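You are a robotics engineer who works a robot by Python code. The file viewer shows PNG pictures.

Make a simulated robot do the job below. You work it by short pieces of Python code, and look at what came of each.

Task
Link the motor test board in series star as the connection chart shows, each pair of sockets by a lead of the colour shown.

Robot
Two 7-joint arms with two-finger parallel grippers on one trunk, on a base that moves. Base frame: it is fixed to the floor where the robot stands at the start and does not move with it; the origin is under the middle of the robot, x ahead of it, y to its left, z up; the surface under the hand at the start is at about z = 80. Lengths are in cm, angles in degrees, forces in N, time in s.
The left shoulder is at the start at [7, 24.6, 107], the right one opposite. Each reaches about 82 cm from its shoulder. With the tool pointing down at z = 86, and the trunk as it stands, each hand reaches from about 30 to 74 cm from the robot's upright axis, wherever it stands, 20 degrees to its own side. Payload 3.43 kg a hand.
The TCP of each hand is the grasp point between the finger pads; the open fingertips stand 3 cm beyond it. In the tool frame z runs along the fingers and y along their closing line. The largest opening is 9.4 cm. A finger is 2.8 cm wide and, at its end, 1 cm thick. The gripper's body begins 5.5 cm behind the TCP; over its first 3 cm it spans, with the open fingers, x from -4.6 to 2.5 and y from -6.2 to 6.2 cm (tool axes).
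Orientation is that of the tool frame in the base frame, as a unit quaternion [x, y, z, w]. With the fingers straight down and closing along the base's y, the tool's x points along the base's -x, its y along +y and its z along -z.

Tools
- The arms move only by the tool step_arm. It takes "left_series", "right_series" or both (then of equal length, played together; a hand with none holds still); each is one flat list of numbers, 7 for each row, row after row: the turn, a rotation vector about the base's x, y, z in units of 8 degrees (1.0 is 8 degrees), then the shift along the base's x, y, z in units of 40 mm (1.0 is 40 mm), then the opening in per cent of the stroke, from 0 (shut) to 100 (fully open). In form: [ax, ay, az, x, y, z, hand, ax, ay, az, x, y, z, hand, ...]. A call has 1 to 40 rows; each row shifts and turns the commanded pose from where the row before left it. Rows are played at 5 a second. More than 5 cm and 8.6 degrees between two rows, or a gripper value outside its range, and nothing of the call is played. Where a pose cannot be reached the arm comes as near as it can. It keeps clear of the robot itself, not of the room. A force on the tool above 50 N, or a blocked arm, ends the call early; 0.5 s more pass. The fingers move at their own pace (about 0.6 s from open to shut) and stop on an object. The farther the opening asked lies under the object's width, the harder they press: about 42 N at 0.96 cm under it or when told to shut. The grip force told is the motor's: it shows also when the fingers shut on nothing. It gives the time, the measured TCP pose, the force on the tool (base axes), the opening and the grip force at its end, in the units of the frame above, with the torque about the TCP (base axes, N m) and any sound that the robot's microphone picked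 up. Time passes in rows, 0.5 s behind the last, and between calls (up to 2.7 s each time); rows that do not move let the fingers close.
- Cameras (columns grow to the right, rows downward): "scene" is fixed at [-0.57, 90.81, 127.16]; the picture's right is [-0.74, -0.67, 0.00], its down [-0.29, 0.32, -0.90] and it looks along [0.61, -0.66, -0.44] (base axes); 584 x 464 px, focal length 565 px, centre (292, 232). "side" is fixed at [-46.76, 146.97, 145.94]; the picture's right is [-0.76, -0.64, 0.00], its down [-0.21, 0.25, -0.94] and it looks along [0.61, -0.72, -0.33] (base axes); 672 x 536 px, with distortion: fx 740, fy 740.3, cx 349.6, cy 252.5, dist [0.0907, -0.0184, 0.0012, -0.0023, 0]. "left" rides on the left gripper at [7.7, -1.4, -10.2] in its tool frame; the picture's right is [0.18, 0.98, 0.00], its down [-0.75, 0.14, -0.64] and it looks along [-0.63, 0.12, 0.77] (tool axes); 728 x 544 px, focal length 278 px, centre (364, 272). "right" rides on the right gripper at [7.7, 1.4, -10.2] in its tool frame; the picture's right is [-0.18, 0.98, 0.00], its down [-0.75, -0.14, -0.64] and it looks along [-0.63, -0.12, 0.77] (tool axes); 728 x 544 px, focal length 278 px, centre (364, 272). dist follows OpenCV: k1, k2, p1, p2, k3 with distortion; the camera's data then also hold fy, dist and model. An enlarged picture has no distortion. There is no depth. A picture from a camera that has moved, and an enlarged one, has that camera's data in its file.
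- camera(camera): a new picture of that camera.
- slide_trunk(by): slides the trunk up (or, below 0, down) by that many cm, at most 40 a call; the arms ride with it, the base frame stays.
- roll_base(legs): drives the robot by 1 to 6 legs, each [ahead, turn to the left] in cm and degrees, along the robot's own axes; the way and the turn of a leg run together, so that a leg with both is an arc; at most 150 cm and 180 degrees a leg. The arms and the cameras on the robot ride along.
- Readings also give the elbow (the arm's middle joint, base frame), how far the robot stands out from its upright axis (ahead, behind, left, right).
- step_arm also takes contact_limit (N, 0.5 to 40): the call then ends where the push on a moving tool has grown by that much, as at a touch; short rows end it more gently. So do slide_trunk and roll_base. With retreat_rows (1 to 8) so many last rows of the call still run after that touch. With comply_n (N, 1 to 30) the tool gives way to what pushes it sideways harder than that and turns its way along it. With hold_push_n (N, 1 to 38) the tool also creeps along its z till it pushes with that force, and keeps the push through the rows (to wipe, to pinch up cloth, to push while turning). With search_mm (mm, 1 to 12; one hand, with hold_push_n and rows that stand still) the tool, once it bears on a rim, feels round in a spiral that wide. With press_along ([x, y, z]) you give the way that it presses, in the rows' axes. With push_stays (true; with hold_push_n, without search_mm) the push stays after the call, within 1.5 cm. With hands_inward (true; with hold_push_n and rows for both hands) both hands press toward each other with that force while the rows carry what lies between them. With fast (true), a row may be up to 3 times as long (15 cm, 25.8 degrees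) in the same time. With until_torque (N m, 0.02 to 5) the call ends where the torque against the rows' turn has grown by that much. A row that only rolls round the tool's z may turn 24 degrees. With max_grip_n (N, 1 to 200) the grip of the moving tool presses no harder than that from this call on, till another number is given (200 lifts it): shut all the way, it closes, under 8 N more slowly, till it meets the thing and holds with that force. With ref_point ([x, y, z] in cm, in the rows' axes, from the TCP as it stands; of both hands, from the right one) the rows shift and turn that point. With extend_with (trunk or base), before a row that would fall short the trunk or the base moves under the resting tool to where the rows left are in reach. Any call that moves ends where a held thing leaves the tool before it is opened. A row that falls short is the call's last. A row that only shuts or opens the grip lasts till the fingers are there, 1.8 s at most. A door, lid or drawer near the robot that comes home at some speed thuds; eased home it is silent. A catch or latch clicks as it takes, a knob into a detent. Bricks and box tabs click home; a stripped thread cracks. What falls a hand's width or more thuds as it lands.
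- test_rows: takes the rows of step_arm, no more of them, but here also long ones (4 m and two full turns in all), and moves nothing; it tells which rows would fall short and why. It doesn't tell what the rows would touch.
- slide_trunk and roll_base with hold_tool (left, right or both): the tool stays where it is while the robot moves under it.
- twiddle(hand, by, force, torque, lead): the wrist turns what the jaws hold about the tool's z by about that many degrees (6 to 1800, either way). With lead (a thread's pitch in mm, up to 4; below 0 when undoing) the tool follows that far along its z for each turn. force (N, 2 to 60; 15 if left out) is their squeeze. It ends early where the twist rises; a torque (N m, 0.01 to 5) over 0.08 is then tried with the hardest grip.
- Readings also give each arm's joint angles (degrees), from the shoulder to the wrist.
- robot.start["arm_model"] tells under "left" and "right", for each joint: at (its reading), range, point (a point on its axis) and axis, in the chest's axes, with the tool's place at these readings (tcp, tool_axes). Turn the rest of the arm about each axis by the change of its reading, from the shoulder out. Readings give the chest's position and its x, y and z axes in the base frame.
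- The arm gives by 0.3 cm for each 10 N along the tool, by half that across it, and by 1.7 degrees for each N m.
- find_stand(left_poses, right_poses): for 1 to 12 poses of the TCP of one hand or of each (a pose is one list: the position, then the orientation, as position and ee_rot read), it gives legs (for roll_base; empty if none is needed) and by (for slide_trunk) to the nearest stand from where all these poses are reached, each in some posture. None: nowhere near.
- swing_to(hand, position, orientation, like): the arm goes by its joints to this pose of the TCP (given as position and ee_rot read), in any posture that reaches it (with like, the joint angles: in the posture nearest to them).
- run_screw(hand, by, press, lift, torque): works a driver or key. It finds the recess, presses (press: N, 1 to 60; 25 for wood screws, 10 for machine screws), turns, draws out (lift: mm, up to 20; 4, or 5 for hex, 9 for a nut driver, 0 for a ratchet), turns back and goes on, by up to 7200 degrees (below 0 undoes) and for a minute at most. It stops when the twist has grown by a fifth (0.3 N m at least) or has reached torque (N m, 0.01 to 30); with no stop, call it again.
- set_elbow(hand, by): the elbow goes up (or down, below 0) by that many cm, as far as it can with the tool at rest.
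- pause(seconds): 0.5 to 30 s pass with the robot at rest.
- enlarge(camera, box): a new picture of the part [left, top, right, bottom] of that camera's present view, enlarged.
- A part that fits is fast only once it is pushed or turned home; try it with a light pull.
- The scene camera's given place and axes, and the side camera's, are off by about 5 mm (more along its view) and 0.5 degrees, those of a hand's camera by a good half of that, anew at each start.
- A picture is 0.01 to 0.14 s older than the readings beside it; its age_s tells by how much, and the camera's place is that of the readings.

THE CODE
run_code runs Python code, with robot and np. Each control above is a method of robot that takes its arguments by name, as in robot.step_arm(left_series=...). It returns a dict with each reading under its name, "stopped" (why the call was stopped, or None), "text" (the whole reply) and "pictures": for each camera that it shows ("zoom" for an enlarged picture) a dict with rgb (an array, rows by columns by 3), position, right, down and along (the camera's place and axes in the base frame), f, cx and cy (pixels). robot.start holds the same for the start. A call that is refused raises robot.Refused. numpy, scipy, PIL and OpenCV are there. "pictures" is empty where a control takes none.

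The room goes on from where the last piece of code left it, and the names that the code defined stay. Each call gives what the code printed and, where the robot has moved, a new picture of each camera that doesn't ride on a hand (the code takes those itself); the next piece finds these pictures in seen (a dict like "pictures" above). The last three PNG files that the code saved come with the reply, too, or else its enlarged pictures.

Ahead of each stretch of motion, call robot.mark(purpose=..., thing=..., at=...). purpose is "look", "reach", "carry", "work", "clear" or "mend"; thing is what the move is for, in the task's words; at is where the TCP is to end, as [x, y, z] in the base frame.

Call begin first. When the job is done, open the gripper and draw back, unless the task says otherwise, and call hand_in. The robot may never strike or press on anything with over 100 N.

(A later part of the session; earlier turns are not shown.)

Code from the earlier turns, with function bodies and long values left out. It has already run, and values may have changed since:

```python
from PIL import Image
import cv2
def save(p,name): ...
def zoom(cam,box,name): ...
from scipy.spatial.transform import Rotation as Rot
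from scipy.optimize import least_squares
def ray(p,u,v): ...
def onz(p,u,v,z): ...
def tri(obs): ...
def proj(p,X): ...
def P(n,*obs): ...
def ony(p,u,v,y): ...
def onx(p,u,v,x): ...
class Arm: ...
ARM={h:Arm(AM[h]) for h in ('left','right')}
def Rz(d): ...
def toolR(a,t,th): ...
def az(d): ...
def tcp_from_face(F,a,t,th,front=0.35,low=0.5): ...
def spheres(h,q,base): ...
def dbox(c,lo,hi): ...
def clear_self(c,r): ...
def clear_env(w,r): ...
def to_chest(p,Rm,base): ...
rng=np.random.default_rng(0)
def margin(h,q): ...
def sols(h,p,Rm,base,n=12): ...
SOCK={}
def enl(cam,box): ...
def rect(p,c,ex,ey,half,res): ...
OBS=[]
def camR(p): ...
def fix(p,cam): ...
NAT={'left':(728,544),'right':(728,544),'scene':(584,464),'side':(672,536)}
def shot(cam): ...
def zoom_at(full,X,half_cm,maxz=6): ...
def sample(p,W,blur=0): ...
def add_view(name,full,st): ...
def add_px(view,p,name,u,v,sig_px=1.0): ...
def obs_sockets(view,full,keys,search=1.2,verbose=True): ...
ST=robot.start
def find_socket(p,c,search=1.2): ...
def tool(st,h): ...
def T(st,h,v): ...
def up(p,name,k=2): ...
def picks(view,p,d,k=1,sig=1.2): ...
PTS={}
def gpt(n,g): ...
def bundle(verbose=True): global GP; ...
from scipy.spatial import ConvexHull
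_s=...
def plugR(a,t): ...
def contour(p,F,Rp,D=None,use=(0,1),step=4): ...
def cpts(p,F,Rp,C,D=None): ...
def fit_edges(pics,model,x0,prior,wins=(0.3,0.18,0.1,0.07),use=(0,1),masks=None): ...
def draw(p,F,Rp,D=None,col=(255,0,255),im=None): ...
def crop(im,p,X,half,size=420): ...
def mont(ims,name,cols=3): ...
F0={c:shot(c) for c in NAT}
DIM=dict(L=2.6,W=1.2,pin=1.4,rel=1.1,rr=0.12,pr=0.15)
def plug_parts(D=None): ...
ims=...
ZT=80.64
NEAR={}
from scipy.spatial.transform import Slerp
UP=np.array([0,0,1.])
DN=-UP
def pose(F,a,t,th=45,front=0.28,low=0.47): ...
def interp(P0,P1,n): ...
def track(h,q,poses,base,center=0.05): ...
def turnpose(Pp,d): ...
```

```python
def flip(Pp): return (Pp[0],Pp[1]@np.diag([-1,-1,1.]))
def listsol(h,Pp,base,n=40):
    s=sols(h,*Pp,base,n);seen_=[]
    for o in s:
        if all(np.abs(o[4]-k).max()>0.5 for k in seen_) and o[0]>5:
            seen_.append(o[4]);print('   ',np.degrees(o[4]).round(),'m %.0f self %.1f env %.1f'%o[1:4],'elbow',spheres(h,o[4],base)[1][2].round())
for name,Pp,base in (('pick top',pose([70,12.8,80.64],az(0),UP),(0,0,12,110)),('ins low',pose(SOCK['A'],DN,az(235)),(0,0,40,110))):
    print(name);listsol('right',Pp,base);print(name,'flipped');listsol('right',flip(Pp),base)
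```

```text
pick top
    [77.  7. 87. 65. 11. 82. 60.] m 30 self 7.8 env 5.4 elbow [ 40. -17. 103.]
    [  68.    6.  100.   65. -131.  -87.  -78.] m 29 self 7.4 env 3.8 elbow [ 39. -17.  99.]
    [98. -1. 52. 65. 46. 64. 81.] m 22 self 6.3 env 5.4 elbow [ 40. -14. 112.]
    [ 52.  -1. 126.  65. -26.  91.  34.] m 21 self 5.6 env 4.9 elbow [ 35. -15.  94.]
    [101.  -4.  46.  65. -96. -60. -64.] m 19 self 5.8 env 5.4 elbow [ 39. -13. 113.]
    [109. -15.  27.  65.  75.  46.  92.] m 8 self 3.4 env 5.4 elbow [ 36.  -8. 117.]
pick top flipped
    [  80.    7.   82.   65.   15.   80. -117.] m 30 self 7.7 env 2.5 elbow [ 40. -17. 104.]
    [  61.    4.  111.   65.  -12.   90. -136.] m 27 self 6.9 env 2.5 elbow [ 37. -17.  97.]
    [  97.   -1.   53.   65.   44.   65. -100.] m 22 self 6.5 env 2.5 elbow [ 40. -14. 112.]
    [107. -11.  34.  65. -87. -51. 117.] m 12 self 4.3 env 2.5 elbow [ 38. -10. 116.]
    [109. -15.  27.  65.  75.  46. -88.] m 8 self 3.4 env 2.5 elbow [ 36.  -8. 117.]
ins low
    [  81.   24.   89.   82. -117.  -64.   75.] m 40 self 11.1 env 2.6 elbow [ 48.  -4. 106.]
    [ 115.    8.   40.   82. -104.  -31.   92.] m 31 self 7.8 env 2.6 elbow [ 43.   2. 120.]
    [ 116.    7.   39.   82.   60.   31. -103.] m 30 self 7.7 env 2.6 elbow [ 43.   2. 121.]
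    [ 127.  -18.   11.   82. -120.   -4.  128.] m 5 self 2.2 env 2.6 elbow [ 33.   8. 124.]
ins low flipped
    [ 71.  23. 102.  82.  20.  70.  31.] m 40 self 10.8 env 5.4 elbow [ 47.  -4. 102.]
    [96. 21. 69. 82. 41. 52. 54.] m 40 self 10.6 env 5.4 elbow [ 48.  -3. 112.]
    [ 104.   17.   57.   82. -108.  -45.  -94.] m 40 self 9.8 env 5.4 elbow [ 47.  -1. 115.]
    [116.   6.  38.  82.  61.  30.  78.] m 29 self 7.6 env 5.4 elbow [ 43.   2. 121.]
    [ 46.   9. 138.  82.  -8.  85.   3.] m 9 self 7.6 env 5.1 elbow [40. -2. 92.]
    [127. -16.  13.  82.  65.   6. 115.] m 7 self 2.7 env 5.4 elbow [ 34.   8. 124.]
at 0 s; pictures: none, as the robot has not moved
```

```python
from scipy.interpolate import PchipInterpolator
HN=('left','right');GRIP={'left':100.,'right':100.};BASE=[0.,0.,0.,107.]
def upd(r,show=True):
    global ST
    if 'left_position' in r:
        ST=r;A=np.array(r['chest axes']);c=r['chest position'];BASE[:]=[c[0],c[1],float(np.degrees(np.arctan2(A[0][1],A[0][0]))),c[2]]
    if show:
        print('t',r.get('time'),'stopped:',r['stopped'],'base',np.round(BASE,2))
        for h in HN: print(' ',h[0],r[h+'_position'],'F',r[h+'_contact_force'],'T',r[h+'_torque'],'w',r[h+'_width'],'g',r[h+'_finger_force'],'q',np.round(r[h+'_joint angles']).astype(int).tolist())
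        ex=[l for l in r['text'].split('\n') if not l.startswith(('left_','right_','time','trunk','robot x','stands','chest'))]
        if ex: print('  ',ex)
    return r
def cur(h): return tool(ST,h)
def curve(h,keys,start=None):
    keys=[(0,start or cur(h),GRIP[h])]+[k if len(k)==3 else (k[0],k[1],None) for k in keys]
    if keys[-1][0]<1: keys.append((1,keys[-1][1],None))
    u=np.array([k[0] for k in keys],float);Pp=np.array([k[1][0] for k in keys]);Rs=Rot.from_matrix([k[1][1] for k in keys]);g=[]
    for k in keys: g.append(g[-1] if k[2] is None else k[2])
    fp=PchipInterpolator(u,Pp);ang=np.r_[0,np.cumsum((Rs[1:]*Rs[:-1].inv()).magnitude()+1e-7)];fa=PchipInterpolator(u,ang);sl=Slerp(ang,Rs)
    return lambda w:(fp(w),sl(np.clip(fa(w),0,ang[-1])),np.interp(w,u,g))
def plan(left=None,right=None,v=3.6,w=7.6,nmin=2,ease=1.6,start={}):
    cs={h:curve(h,k,start.get(h)) for h,k in(('left',left),('right',right)) if k};U=np.linspace(0,1,401);cost=np.zeros(400)+1e-6
    for c in cs.values():
        p,R_,g=c(U);cost=np.maximum(cost,np.maximum(np.linalg.norm(np.diff(p,axis=0),axis=1)/v,np.degrees((R_[1:]*R_[:-1].inv()).magnitude())/w))
    s=np.r_[0,np.cumsum(cost)]
    for n in range(nmin,200):
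        k=np.arange(n)+.5;sp=np.minimum(1,np.minimum(k,n-k)/ease)
        if sp.sum()>=s[-1]: break
    uu=np.interp(np.r_[0,np.cumsum(sp)]/sp.sum()*s[-1],s,U);out={}
    for h,c in cs.items():
        p,R_,g=c(uu);rows=np.c_[np.degrees((R_[1:]*R_[:-1].inv()).as_rotvec())/8,np.diff(p,axis=0)/4,g[1:]]
        out[h]=dict(rows=rows,poses=list(zip(p[1:],R_[1:].as_matrix())))
    return out
def series(pl): return {h+'_series':[round(float(x),5) for x in pl[h]['rows'].ravel()] for h in pl}
TIPS=np.array([[x,y,3] for x in(-1.4,1.4) for y in(-2,2)]+[[1.8,0,5.3]])
def check(pl,test=True):
    n=len(next(iter(pl.values()))['rows']);sp={}
    for h in HN:
        q=np.radians(ST[h+'_joint angles']);qs,w=track(h,q,pl[h]['poses'],BASE) if h in pl else ([q]*n,0)
        sp[h]=[spheres(h,qq,BASE) for qq in qs]
        if h in pl: print(h,'n',n,'ikerr %.3f self %.1f env %.1f'%(w,min(clear_self(c,r) for c,_,r in sp[h]),min(clear_env(w_,r) for _,w_,r in sp[h])),'tip z %.1f'%min((p+TIPS@R_.T)[:,2].min() for p,R_ in pl[h]['poses']),'q',np.degrees(qs[-1]).round())
    d=[(np.linalg.norm(a[1][:,None]-b[1][None],axis=2)-a[2][:,None]-b[2][None]).min() for a,b in zip(sp['left'],sp['right'])]
    print('arm-arm %.1f at row %d'%(min(d),np.argmin(d)))
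    if test: print(robot.test_rows(**series(pl))['text'])
def run(pl,show=True,**kw):
    r=robot.step_arm(**series(pl),**kw)
    for h in pl: GRIP[h]=float(pl[h]['rows'][-1,6])
    return upd(r,show)
def pc(w): return 100*w/9.4
def shift(Pp,d): return (Pp[0]+np.asarray(d,float),Pp[1])
def L3(x): return [round(float(v),2) for v in x]
def near_pose(n): x=NEAR[n];return pose([x[0],x[1],ZT],az(x[2]),UP)
robot.mark(purpose='reach',thing='red lead',at=L3(near_pose('r')[0]))
r=upd(robot.roll_base(legs=[[0,12]]));print(r['text'])
pl=plan(left=[(1,shift(near_pose('r'),[0,0,5]),pc(1.9))]);check(pl)
```

```text
t 1.6 stopped: None base [ -0.06   0.07  11.92 107.07]
  l [35.75, 41.39, 111.04] F [-0.6, -0.3, -0.3] T [-0.03, 0.01, 0.0] w 9.4 g 0.0 q [170, -19, -29, 102, 50, -94, -3]
  r [54.62, 0.48, 106.55] F [-0.5, 0.3, -1.0] T [-0.01, 0.03, -0.01] w 9.41 g 0.0 q [136, 20, 55, 79, 102, 104, -169]
time: 1.6
left_position: [35.75, 41.39, 111.04]
left_ee_rot: [-0.104, 0.995, 0.0, 0.001]
left_contact_force: [-0.6, -0.3, -0.3]
left_torque: [-0.03, 0.01, 0.0]
left_width: 9.4
left_finger_force: 0.0
left_joint angles: [169.6, -19.0, -28.9, 101.9, 50.2, -94.2, -3.4]
left_elbow: [10.73, 19.03, 133.8]
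right_position: [54.62, 0.48, 106.55]
right_ee_rot: [-0.104, 0.995, 0.001, 0.0]
right_contact_force: [-0.5, 0.3, -1.0]
right_torque: [-0.01, 0.03, -0.01]
right_width: 9.41
right_finger_force: 0.0
right_joint angles: [135.7, 20.2, 54.7, 79.1, 101.8, 103.8, -169.1]
right_elbow: [33.67, -25.96, 125.89]
trunk travel left (down, up): [-65.0, 19.0]
robot x, y, heading: [-0.16, 0.2, 12.3]
stands out: [58.8, 27.2, 39.4, 40.3]
chest position: [-0.06, 0.07, 107.07]
chest axes: [[0.9784, 0.2066, -0.0001], [-0.2066, 0.9784, -0.0005], [0.0, 0.0005, 1.0]]
left n 12 ikerr 0.014 self 0.1 env 10.4 tip z 85.2 q [ 121.  -12.   26.   70.   36. -117.   59.]
arm-arm 6.2 at row 11
every row is in reach
at 2 s; pictures: scene, side
```

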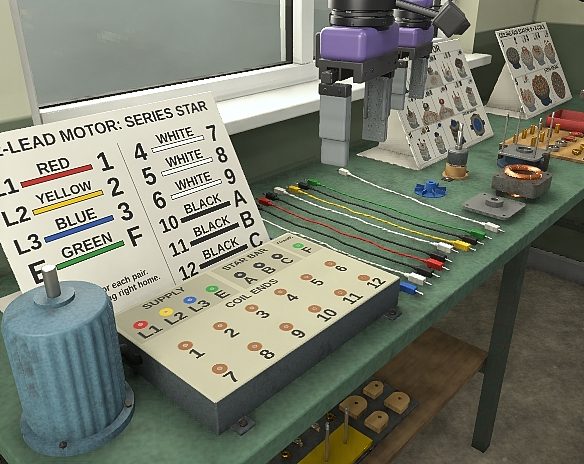

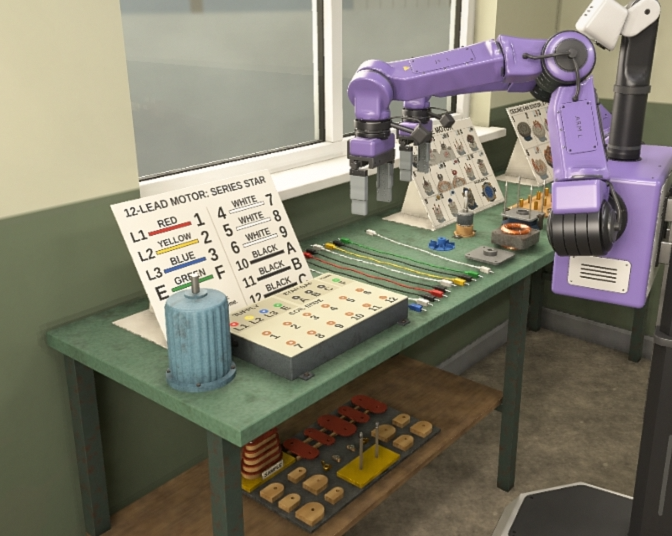

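```python
VN=[0]
def cal_view(h,keys=None,search=0.6):
    VN[0]+=1;v='%s%d'%(h,VN[0]);f=shot(h);add_view(v,f,ST);o=obs_sockets(v,f,keys or list(SOCK),search,False)
    if o: 
        e=np.array([o[k]-SOCK[k] for k in o]);print(v,len(o),'sockets, mean offset',e.mean(0),'sd',e.std(0))
    return v,f,o
v,f,o=cal_view('left');bundle()
WR=pose([63,-8,95],az(-10),UP)
s=[o for o in sols('right',*WR,BASE,60) if o[4][5]<0 and o[4][4]<0 and o[4][6]<0]
q0=np.radians(ST['right_joint angles']);s.sort(key=lambda o:np.abs(o[4]-np.radians([115,15,50,90,-90,-60,-60])).sum());q1=s[0][4];print(np.degrees(q1).round(),s[0][:4])
for u in np.linspace(0,1,9):
    c,w,r_=spheres('right',q0+(q1-q0)*u,BASE);print(w[8].round(),w[2].round(),round(clear_env(w,r_),1),round(clear_self(c,r_),1))
for d in ([40,0,0],[0,50,0]):
    print(robot.test_rows(left_series=[0,0,0,d[0]/160,d[1]/160,0,100]*40)['text'][:300])
    for rot in (0,12):
        Pp=cur('left');q=np.radians(ST['left_joint angles'])
        for k in range(1,41):
            q,e=ARM['left'].ik(*to_chest(Pp[0]+Rz(rot)@np.array(d)*k/40,Pp[1],BASE),q,margin=0)
            if e>0.02: break
        print(d,rot,k)
save(seen['scene'],'s.png');save(f,'f.png');save(shot('right'),'f2.png')
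```

```text
left1 18 sockets, mean offset [-0.07 -0.19  0.  ] sd [0.01 0.01 0.  ]
rms 0.19647322175546905 [(('scene0', 'Gr:p+-'), [-1.4, -0.1]), (('right0', 'Gr:p+-'), [0.5, -0.7]), (('left0', 'Gl:p++'), [-0.5, -0.7]), (('scene0', 'n_w1'), [0.7, -0.0]), (('side0', 'Gr:p--'), [0.1, -0.6])]
left [-0.35 -0.25 -0.04  0.08  0.19 -0.07] [0.02 0.04 0.06 0.08 0.08 0.06]
right [-0.1   0.07  0.41 -0.09  0.15 -0.  ] [0.03 0.05 0.06 0.14 0.15 0.15]
scene [-0.24 -0.04 -0.28  0.19 -0.36 -0.05] [0.06 0.08 0.21 0.04 0.05 0.05]
side [-0.    0.17  0.37 -0.04  0.27  0.13] [0.14 0.12 0.41 0.04 0.06 0.06]
grip [ 2.41  3.92  2.15 -6.42  1.36  4.78  2.98  0.76  6.32 -4.88]
S4 [47.24 41.99 85.01] [0.05 0.05 0.09] S7 [40.82 58.79 85.01] F [55.06 29.62 85.01] L1 [55.   59.99 85.01] 12 [40.87 30.79 85.01]
[147.  23.  32. 114. -84. -62. -58.] (np.float64(7.5660472042316975), np.float64(7.5660472042316975), np.float64(10.513261634523339), np.float64(15.661936300647614))
[ 55.   1. 107.] [ 34. -26. 126.] 22.5 9.8
[ 64.  -1. 108.] [ 33. -26. 126.] 16.1 9.9
[ 70.   1. 113.] [ 33. -27. 127.] 14.2 10.0
[ 69.   6. 117.] [ 33. -27. 127.] 16.7 10.1
[ 65.  12. 115.] [ 32. -27. 127.] 18.6 10.1
[ 59.  13. 109.] [ 32. -28. 128.] 19.2 10.2
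[ 56.   9. 101.] [ 31. -28. 128.] 21.0 10.3
[56.  1. 96.] [ 31. -28. 128.] 18.6 10.4
[60. -7. 98.] [ 30. -29. 129.] 15.7 10.5
left hand would fall short: row 23, 24, 25, 26, 27, 28, 29, 30, 31, 32, 33, 34, 35, 36, 37, 38, 39, 40 (row 23: the arm is stretched; short by 0.9 cm and 0.0 degrees; no clear posture reaches the last pose from here; it does with the base 20.0 cm ahead and 0.0 to the left and the trunk moved by 15.0
[40, 0, 0] 0 23
[40, 0, 0] 12 22
left hand would fall short: row 26, 27, 28, 29, 30, 31, 32, 33, 34, 35, 36, 37, 38, 39, 40 (row 26: the arm is stretched; short by 0.9 cm and 0.0 degrees; no clear posture reaches the last pose from here; it does with the base 45.0 cm ahead and 0.0 to the left and the trunk moved by 15.0; with exten
[0, 50, 0] 0 26
[0, 50, 0] 12 31
at 2 s; pictures: scene, side, s.png, f.png, f2.png
```

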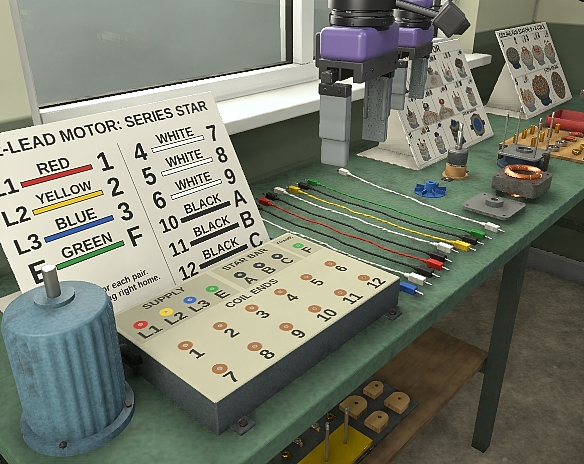

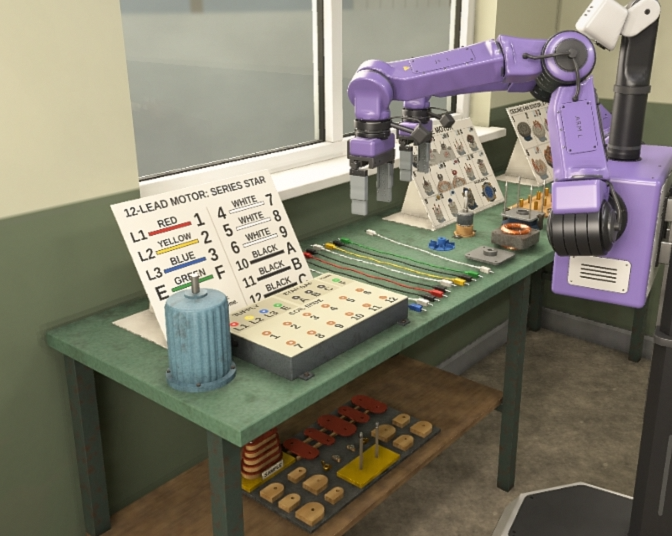

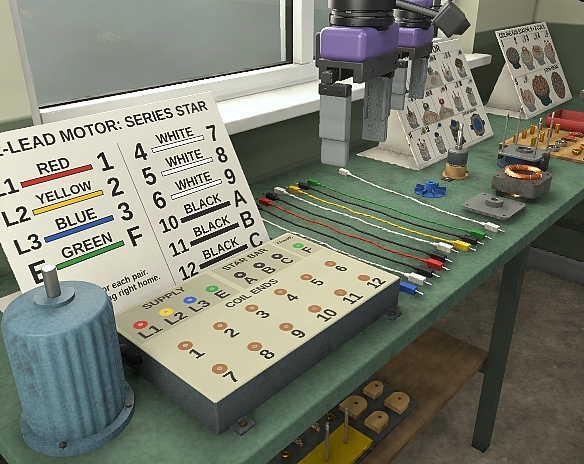

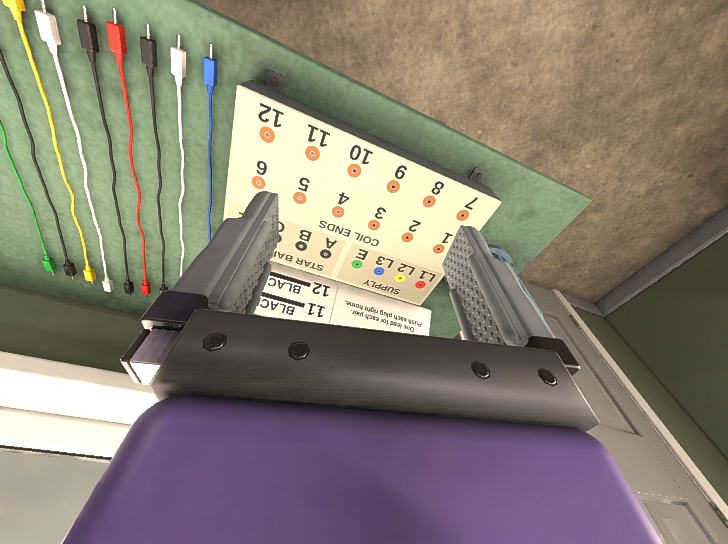

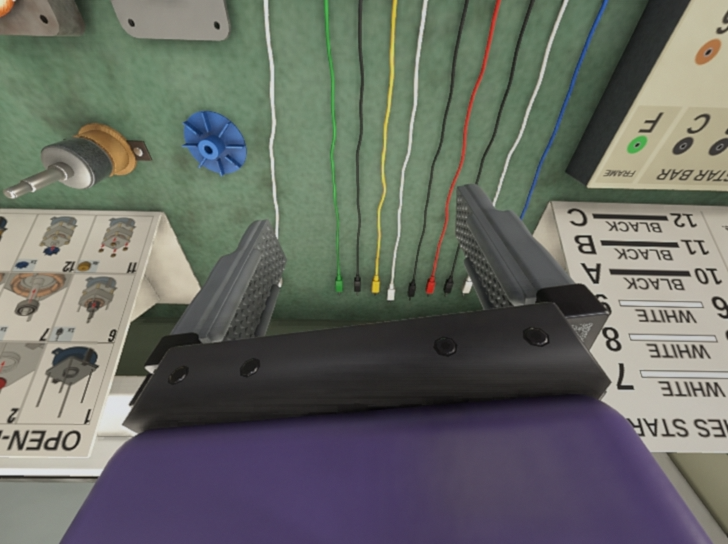

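```python
v,f,o=cal_view('right')
WR=pose([66,-7,94],az(-5),UP)
q1,e=ARM['right'].ik(*to_chest(*WR,BASE),np.radians([120,20,55,100,-100,-70,-65]));print(np.degrees(q1).round(),e)
robot.mark(purpose='reach',thing='red lead, far plug',at=L3(WR[0]))
r=upd(robot.swing_to(hand='right',position=L3(WR[0]),orientation=Rot.from_matrix(WR[1]).as_quat().tolist(),like=np.degrees(q1).round(1).tolist()))
G=near_pose('r');robot.mark(purpose='reach',thing='red lead, near plug',at=L3(G[0]))
pl=plan(left=[(1,shift(G,[0,0,4]),pc(1.9))],right=[(1,cur('right'),pc(1.9))]);check(pl)
if r['stopped'] is None:
    r=run(pl);print(shift(G,[0,0,4])[0],np.degrees(Rot.from_matrix(cur('left')[1]@G[1].T).as_rotvec()))
    f=shot('left');save(f,'f.png')
```

```text
right2 3 sockets, mean offset [0.15 0.06 0.  ] sd [0.01 0.01 0.  ]
[129.  38.  50. 109. -93. -75. -65.] 4.6794075790743195e-05
t 5.9 stopped: None base [ -0.04   0.02  11.92 107.08]
  l [35.78, 41.34, 111.06] F [0.4, 0.7, 0.5] T [0.0, 0.02, -0.01] w 9.4 g 0.0 q [170, -19, -29, 102, 50, -94, -3]
  r [62.66, -6.72, 96.53] F [0.2, -0.2, -0.7] T [0.0, -0.02, 0.04] w 9.41 g 0.1 q [132, 35, 46, 109, -92, -71, -65]
left n 12 ikerr 0.014 self 0.1 env 9.4 tip z 84.2 q [ 120.  -12.   26.   70.   35. -116.   58.]
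right n 12 ikerr 0.000 self 12.9 env 15.3 tip z 93.4 q [127.  39.  52. 109. -93. -76. -66.]
arm-arm 8.5 at row 11
every row is in reach
t 9.0 stopped: None base [ -0.04   0.01  11.92 107.02]
  l [40.85, 12.83, 87.29] F [0.3, 1.0, -0.1] T [0.03, -0.03, -0.04] w 1.92 g 0.0 q [120, -12, 26, 70, 35, -116, 58]
  r [62.57, -6.88, 96.69] F [0.4, -0.7, -0.4] T [-0.01, 0.02, 0.0] w 1.91 g 0.0 q [132, 35, 46, 109, -92, -72, -66]
   ["left joints allow a turn about the tool's z of: [300.0, -40.0]", "right joints allow a turn about the tool's z of: [230.0, -100.0]"]
[40.91 12.75 87.28] [ 0.17  0.28 -0.15]
at 9 s; pictures: scene, side, f.png
```

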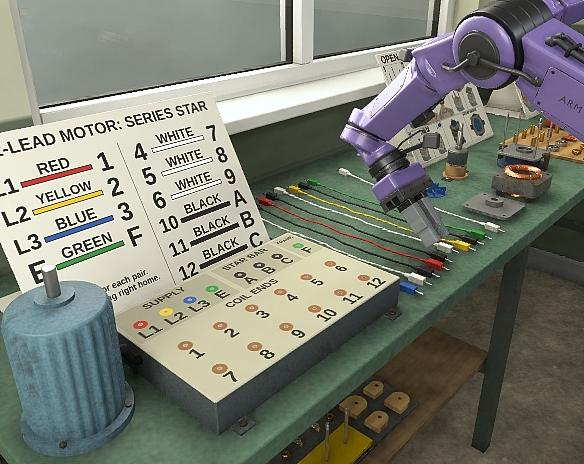

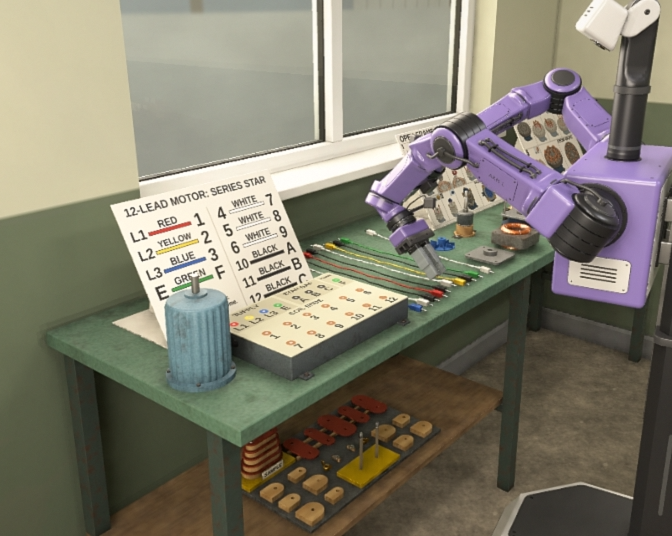

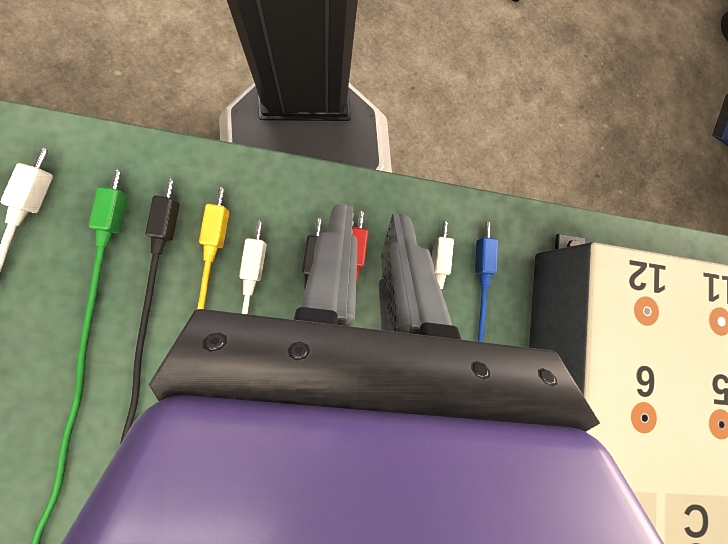

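```python
def finger_mask(p,h,w=None,grow=0.06):
    w=ST[h+'_width'] if w is None else w;tp,tR=cur(h);m=np.zeros(p['rgb'].shape[:2],np.uint8)
    bx=[((-1.42,1.42),(s*(w/2-.02),s*(w/2+1.0)),(-5,3.0)) for s in(-1,1)]+[((-1.42,1.42),(s*(w/2-.2),s*(w/2+1.45)),(-5.5,.3)) for s in(-1,1)]+[((-2.45,2.45),(-4.8,4.8),(-7.5,-5.45))]
    for b in bx:
        X=np.array([[x,y,z] for x in b[0] for y in b[1] for z in b[2]]);c=X.mean(0);X=X+np.sign(X-c)*grow;Wd=tp+X@tR.T
        if ((Wd-p['position'])@p['along']).min()<0.5: continue
        u=np.clip(proj(p,Wd),-2e4,2e4);cv2.fillConvexPoly(m,np.round(u[ConvexHull(u).vertices]).astype(np.int32),1)
    return m
def fit_lying(f,x0,h=None,wins=(.3,.15,.08),prior=(.3,.3,4)):
    F=np.r_[x0[:2],ZT];c=F-az(x0[2])*1.2;z=zoom_at(f,c,3.2);m=finger_mask(z,h) if h else None
    model=lambda x:(np.r_[x[:2],ZT],plugR(az(x[2]),UP),DIM)
    x,ok=fit_edges([z],model,np.array(x0,float),np.array(prior),wins=wins,use=(0,),masks=[m])
    im=draw(z,*model(x))
    if h: cs,_=cv2.findContours(m,cv2.RETR_LIST,cv2.CHAIN_APPROX_SIMPLE);cv2.drawContours(im,cs,-1,(0,255,255),1)
    return x,ok,crop(im,z,c,3,300)
v,f,o=cal_view('left',['12','6','11','5']);print({k:o[k]-SOCK[k] for k in o})
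ims=[]
for n in ('b','w1','r','w2','y','k3','g','w3'):
    x,ok,im=fit_lying(f,NEAR[n],'left');print(n,x,x-NEAR[n],round(ok,2));ims.append(im)
mont(ims,'m.png',4)
z=zoom_at(shot('scene'),T(ST,'left',[0,0,-3]),10);up(z,'g1.png')
```

```text
left3 2 sockets, mean offset [-0.11 -0.    0.  ] sd [0. 0. 0.]
{'12': array([-0.12,  0.  ,  0.  ]), '6': array([-0.11, -0.01,  0.  ])}
b [ 36.59  22.41 181.59] [-0.09 -0.06 -0.74] 0.61
w1 [ 37.11  18.98 179.68] [-0.09 -0.07 -0.49] 0.96
r [ 37.42  12.69 180.12] [-0.1  -0.07  0.16] 0.97
w2 [ 39.29   5.9  180.16] [-0.1  -0.05  0.15] 0.91
y [ 37.43   3.12 180.32] [-0.14 -0.01  1.  ] 0.84
k3 [ 37.44  -0.05 180.38] [-0.14  0.04  0.57] 0.6
g [ 37.44  -3.23 180.  ] [-0.15  0.04  1.92] 0.58
w3 [ 36.87  -7.73 170.25] [-0.16  0.12 -1.68] 0.53
at 9 s; pictures: m.png, g1.png
```

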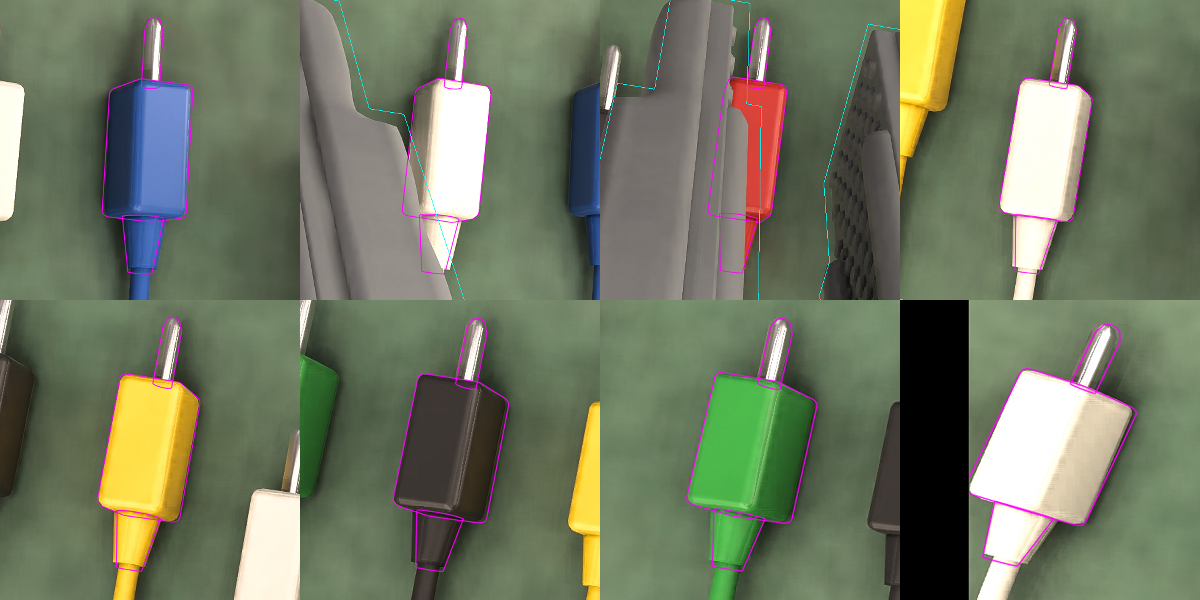

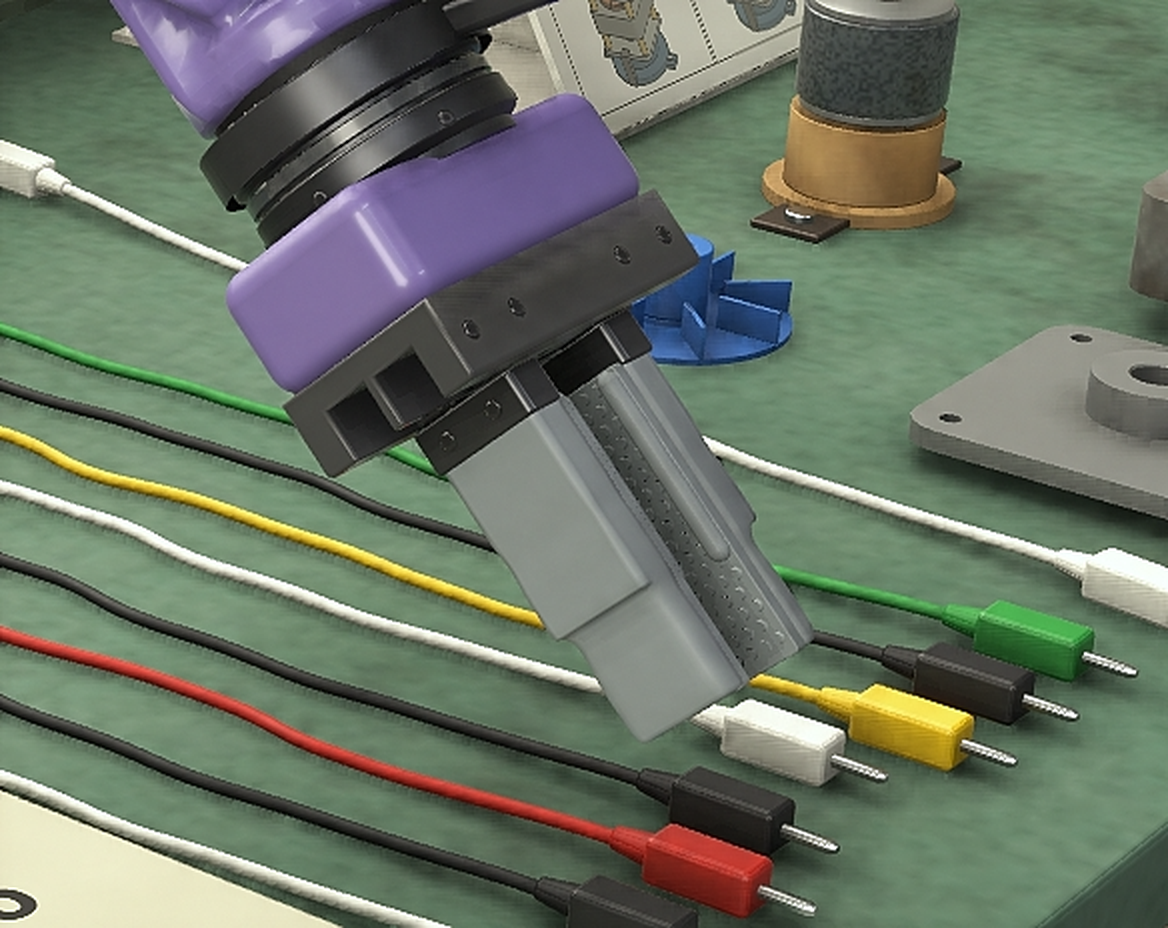

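```python
add_view('scene3',z,ST);picks('scene3',z,{'Gl:s1+':(470,328),'Gl:s2+':(516,307),'Gl:s2-':(622,253),'Gl:s1-':(664,234)},2,2.0)
def addrows(pl,h,g,n=1):
    for k in pl:
        gg=g if k==h else pl[k]['rows'][-1,6]
        pl[k]['rows']=np.vstack([pl[k]['rows']]+[[0,0,0,0,0,0,gg]]*n);pl[k]['poses']+= [pl[k]['poses'][-1]]*n
    return pl
def grasp(h,x,dz=0):
    G=pose([x[0],x[1],ZT+dz],az(x[2]),UP)
    pl=plan(**{h:[(1,G)]},v=2.5);addrows(pl,h,GRIP[h],1);addrows(pl,h,0,2)
    return G,run(pl)
G,r=grasp('left',[37.42,12.70,180])
print(G[0])
INH0=(np.array([0,0,0.]),None)
_p,_R=pose([0,0,0],[1,0,0],UP);F_IN=_R.T@(-_p);print('nominal face in tool',F_IN)
def inhand_model(h):
    tp,tR=cur(h)
    def model(x):
        a=np.array([np.sin(np.radians(x[3])),np.sin(np.radians(x[4])),np.cos(np.radians(x[3]))]);t=np.array([a[2],0,-a[0]])
        return tp+tR@x[:3],tR@plugR(a,t),DIM
    return model
X_IN=np.r_[F_IN,45,0]
model=inhand_model('left');F,Rp,_=model(X_IN)
pics=[zoom_at(shot(c),F,3.5) for c in('left','scene','side')]
mont([crop(draw(p,*model(X_IN)),p,F-Rp[:,0]*.7,3.2) for p in pics],'m.png')
```

```text
t 11.1 stopped: None base [  0.05   0.03  11.92 106.82]
  l [40.87, 12.76, 83.39] F [0.5, -0.8, -0.4] T [0.02, -0.01, -0.02] w 1.05 g 42.5 q [114, -11, 27, 69, 29, -112, 57]
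  r [62.57, -6.88, 96.69] F [0.7, -0.6, -0.4] T [0.0, -0.03, 0.0] w 1.91 g 0.0 q [132, 35, 46, 109, -91, -72, -66]
   ["left joints allow a turn about the tool's z of: [290.0, -60.0]"]
[40.81 12.7  83.28]
nominal face in tool [0.53 0.   4.27]
at 11 s; pictures: scene, side, m.png
```

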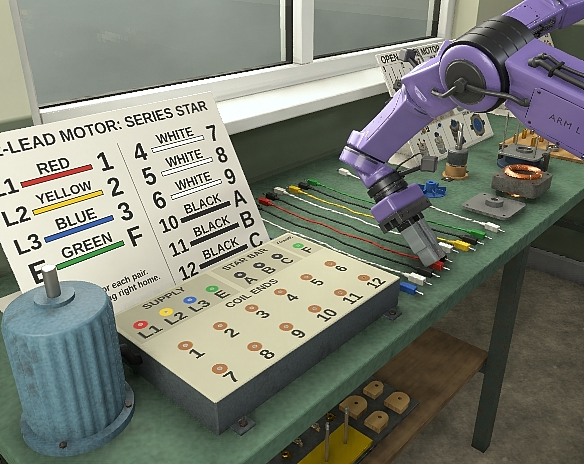

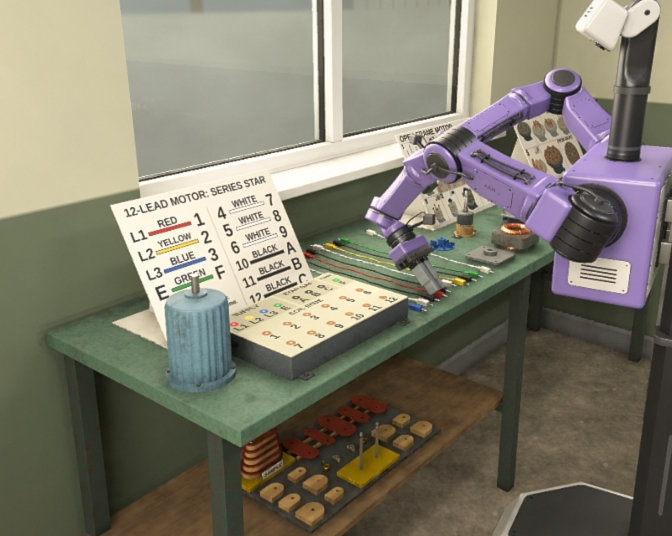

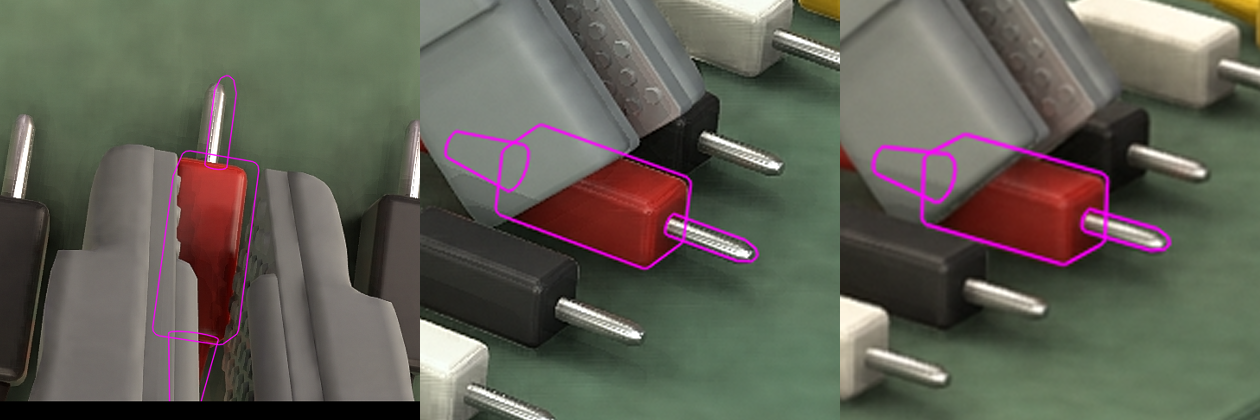

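```python
def nrm(v): v=np.array(v,float);return v/np.linalg.norm(v)
HOLD=lambda y:pose([34,y+0.5,88],nrm([-.7,0,-.7]),nrm([-.6,.4,.6]))
def far_pre(x): return shift(pose([x[0],x[1],ZT],az(x[2]),UP),-4*az(x[2])+[0,0,5.5])
c=cur('left');PR=far_pre([70.3,12.8,0])
robot.mark(purpose='reach',thing='red lead, far plug',at=L3(PR[0]))
pl=plan(left=[(0.2,shift(c,[-0.3,0,2.5]),0),(0.8,HOLD(12.8),0)],right=[(0.3,cur('right')),(1,PR)],v=3.0,w=6.5);check(pl)
r=run(pl)
f=shot('right');save(f,'f.png')
z=fix(enl('scene',[250,60,520,300]),'scene');up(z,'g1.png')
```

```text
left n 15 ikerr 0.000 self 4.4 env 6.4 tip z 81.2 q [141.  33.  45. 125. -27. -57.  42.]
right n 15 ikerr 0.000 self 7.2 env 10.9 tip z 85.7 q [110.   4.  57.  80. -92. -74. -60.]
arm-arm 5.7 at row 14
every row is in reach
t 14.7 stopped: None base [ -0.11  -0.03  11.92 106.98]
  l [34.65, 14.42, 92.14] F [-0.2, -0.5, -0.2] T [0.01, -0.01, 0.0] w 1.05 g 42.3 q [153, 19, 33, 125, -6, -47, 20]
  r [62.99, 12.96, 88.74] F [-0.8, 1.1, -0.5] T [-0.03, 0.0, 0.0] w 1.91 g 0.1 q [112, 1, 53, 79, -90, -70, -60]
   ["left joints allow a turn about the tool's z of: [170.0, -150.0]", "right joints allow a turn about the tool's z of: [230.0, -110.0]"]
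at 15 s; pictures: scene, side, f.png, g1.png
```

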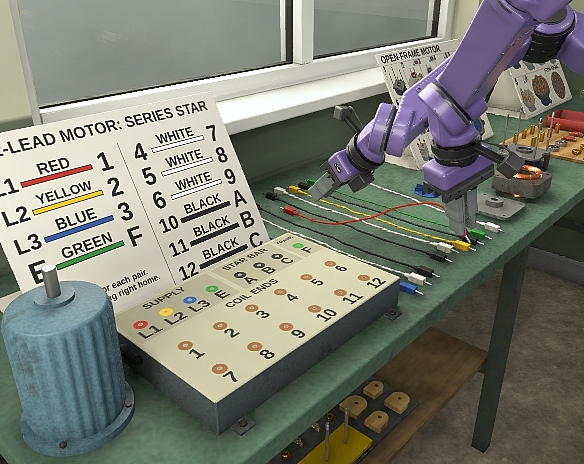

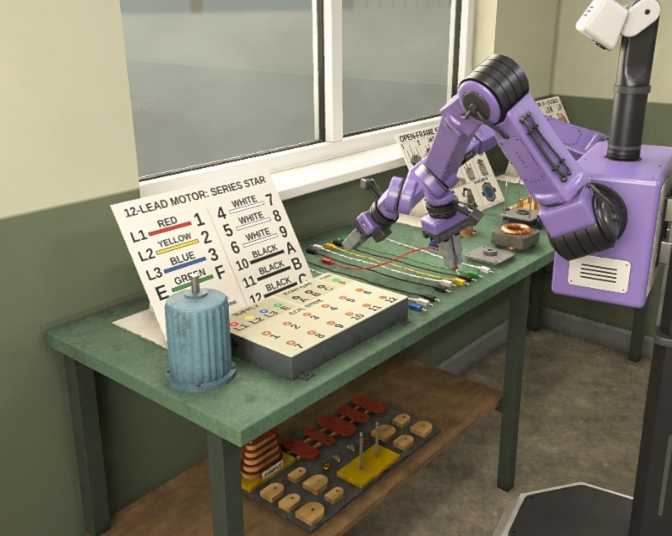

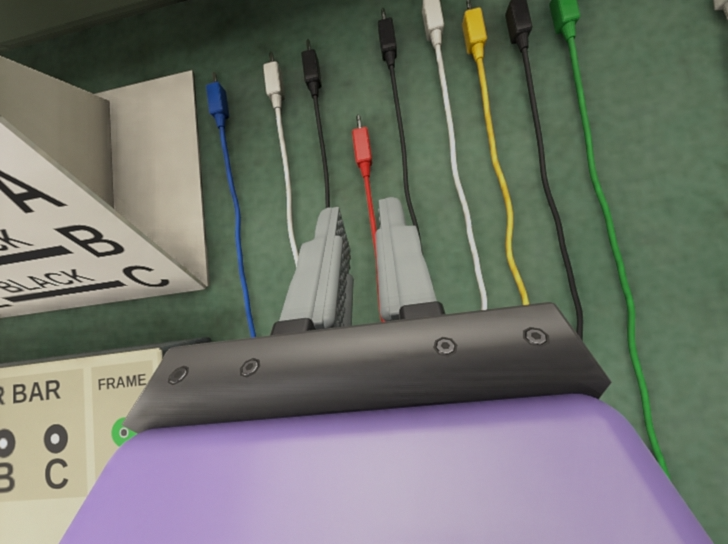

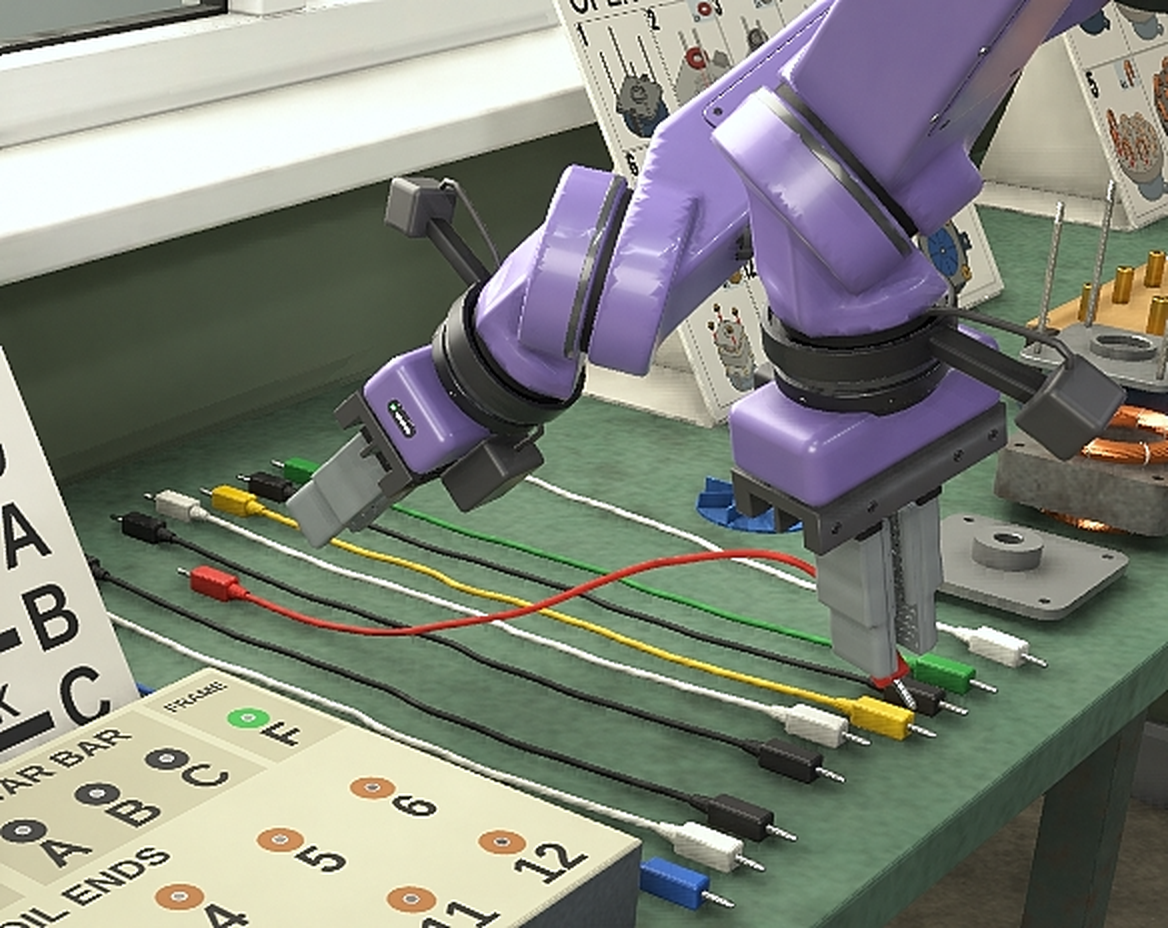

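```python
def colmask(im,col):
    hsv=cv2.cvtColor(im,cv2.COLOR_RGB2HSV).astype(int);H,S_,V=hsv[...,0],hsv[...,1],hsv[...,2];r,g,b=[im[...,i].astype(int) for i in range(3)]
    mv=np.median(V)
    m={'r':(r>g*1.5)&(r>80),'y':(H>15)&(H<35)&(S_>130)&(V>100),'b':(b>r*1.4)&(b>g*1.1),'g':(H>45)&(H<80)&(S_>135),
       'w':(S_<45)&(V>mv*1.25),'k':(g-r<7)&(V<mv*0.8)}[col]
    return m.astype(np.uint8)
def find_far(f,col,c,h='right'):
    c=np.array([c[0],c[1],ZT+0.3]);z=zoom_at(f,c,7);res=0.04;half=(6,2.2)
    im=rect(z,c,[1,0,0],[0,1,0],half,res);m=colmask(im,col)
    mz=dict(z,rgb=np.repeat(finger_mask(z,h)[...,None],3,2));m[rect(mz,c,[1,0,0],[0,1,0],half,res)[...,0]>0]=0
    m=cv2.morphologyEx(m,cv2.MORPH_CLOSE,np.ones((3,3),np.uint8));m=cv2.morphologyEx(m,cv2.MORPH_OPEN,cv2.getStructuringElement(cv2.MORPH_ELLIPSE,(21,21)))
    n,lab,st,ce=cv2.connectedComponentsWithStats(m);k=1+st[1:,4].argmax();ys,xs=np.nonzero(lab==k)
    Q=np.c_[xs-(m.shape[1]-1)/2,ys-(m.shape[0]-1)/2]*res+c[:2];w,V=np.linalg.eigh(np.cov(Q.T));a=V[:,1]*np.sign(V[0,1])
    s=(Q-Q.mean(0))@a;F=Q.mean(0)+a*(s.max()-0.05)
    return np.r_[F,np.degrees(np.arctan2(a[1],a[0]))]
v,f,o=cal_view('right',['C','B']);print({k:o[k]-SOCK[k] for k in o})
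x0=find_far(f,'r',[72,12.8]);x,ok,im=fit_lying(f,x0,'right',prior=(.3,.3,8));print(x0,x,ok)
fs=shot('scene');x2,ok2,im2=fit_lying(fs,x);print(x2,ok2)
pics=[zoom_at(p,np.r_[x[:2],ZT]-[1.2,0,0],3.2) for p in(f,fs,shot('side'))]
model=lambda x:(x[:3],plugR([np.cos(np.radians(x[3])),np.sin(np.radians(x[3])),np.radians(x[4])],[0,np.radians(x[5]),1]),DIM)
x3,ok3=fit_edges(pics,model,np.r_[x[:2],ZT,x[2],0,0],np.array([.3,.3,.3,5,5,5]),use=(0,));print(x3,ok3)
mont([im,im2]+[crop(draw(p,*model(x3)),p,x3[:3]-[1.2,0,0],3,300) for p in pics],'m.png',5)
```

```text
right4 1 sockets, mean offset [0.05 0.26 0.  ] sd [0. 0. 0.]
{'C': array([0.05, 0.26, 0.  ])}
[74.06 13.07 -1.08] [73.97 13.09 -0.15] 0.7697841726618705
[74.09 12.7  -1.45] 0.9302325581395349
[73.84 13.06 80.8  -0.5  -0.67  0.47] 0.8930232558139535
at 15 s; pictures: m.png
```

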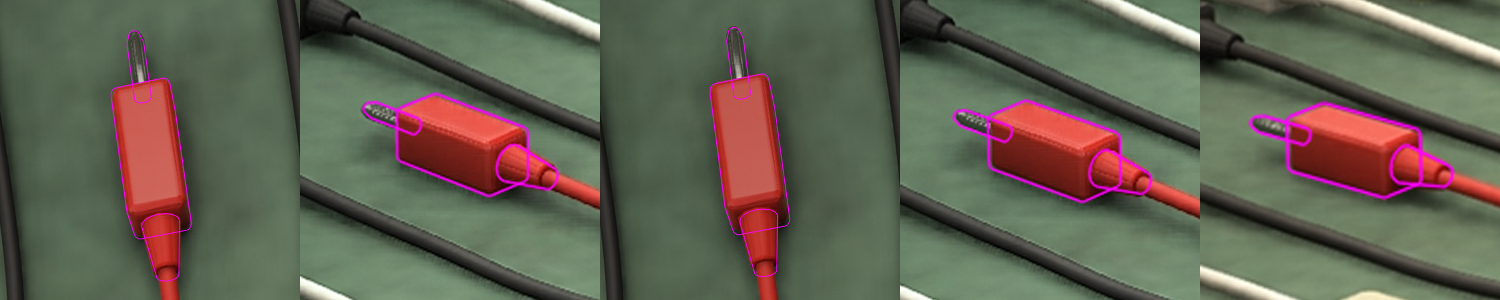

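```python
def grasp(h,x,dz=0):
    G=pose([x[0],x[1],ZT+dz],az(x[2]),UP);c=cur(h);d=c[0]-G[0];keys=[(1,G)]
    if np.linalg.norm(d[:2])>0.6: keys=[(0.7,shift(G,-az(x[2])*min(0.8,np.linalg.norm(d[:2])*.2)+[0,0,1.9])),(1,G)]
    pl=plan(**{h:keys},v=2.5);addrows(pl,h,GRIP[h],1);addrows(pl,h,0,2)
    t=robot.test_rows(**series(pl))['text'];assert t.startswith('every row'),t
    return G,run(pl)
def show_inhand(h,x=None,cams=('scene','side'),name='m.png'):
    x=X_IN if x is None else x;model=inhand_model(h);F,Rp,_=model(x)
    pics=[zoom_at(shot(c),F,3.5) for c in(h,)+tuple(cams)]
    mont([crop(draw(p,*model(x)),p,F-Rp[:,0]*.7,3.2) for p in pics],name)
robot.mark(purpose='reach',thing='red lead, far plug',at=L3(pose([x[0],x[1],ZT],az(0),UP)[0]))
G,r=grasp('right',[x[0],x[1],-0.3],dz=-0.03);print(G[0]);show_inhand('right')
```

```text
t 17.1 stopped: None base [  0.09   0.03  11.92 106.72]
  l [34.66, 14.43, 92.13] F [0.3, 1.0, -0.4] T [-0.01, 0.02, 0.0] w 1.05 g 42.0 q [153, 20, 33, 125, -6, -48, 20]
  r [70.56, 13.13, 83.21] F [0.0, 0.4, -0.1] T [0.0, 0.03, 0.01] w 1.06 g 41.5 q [98, -5, 51, 53, -91, -60, -77]
   ["right joints allow a turn about the tool's z of: [250.0, -90.0]"]
[70.58 13.11 83.25]
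at 17 s; pictures: scene, side, m.png
```

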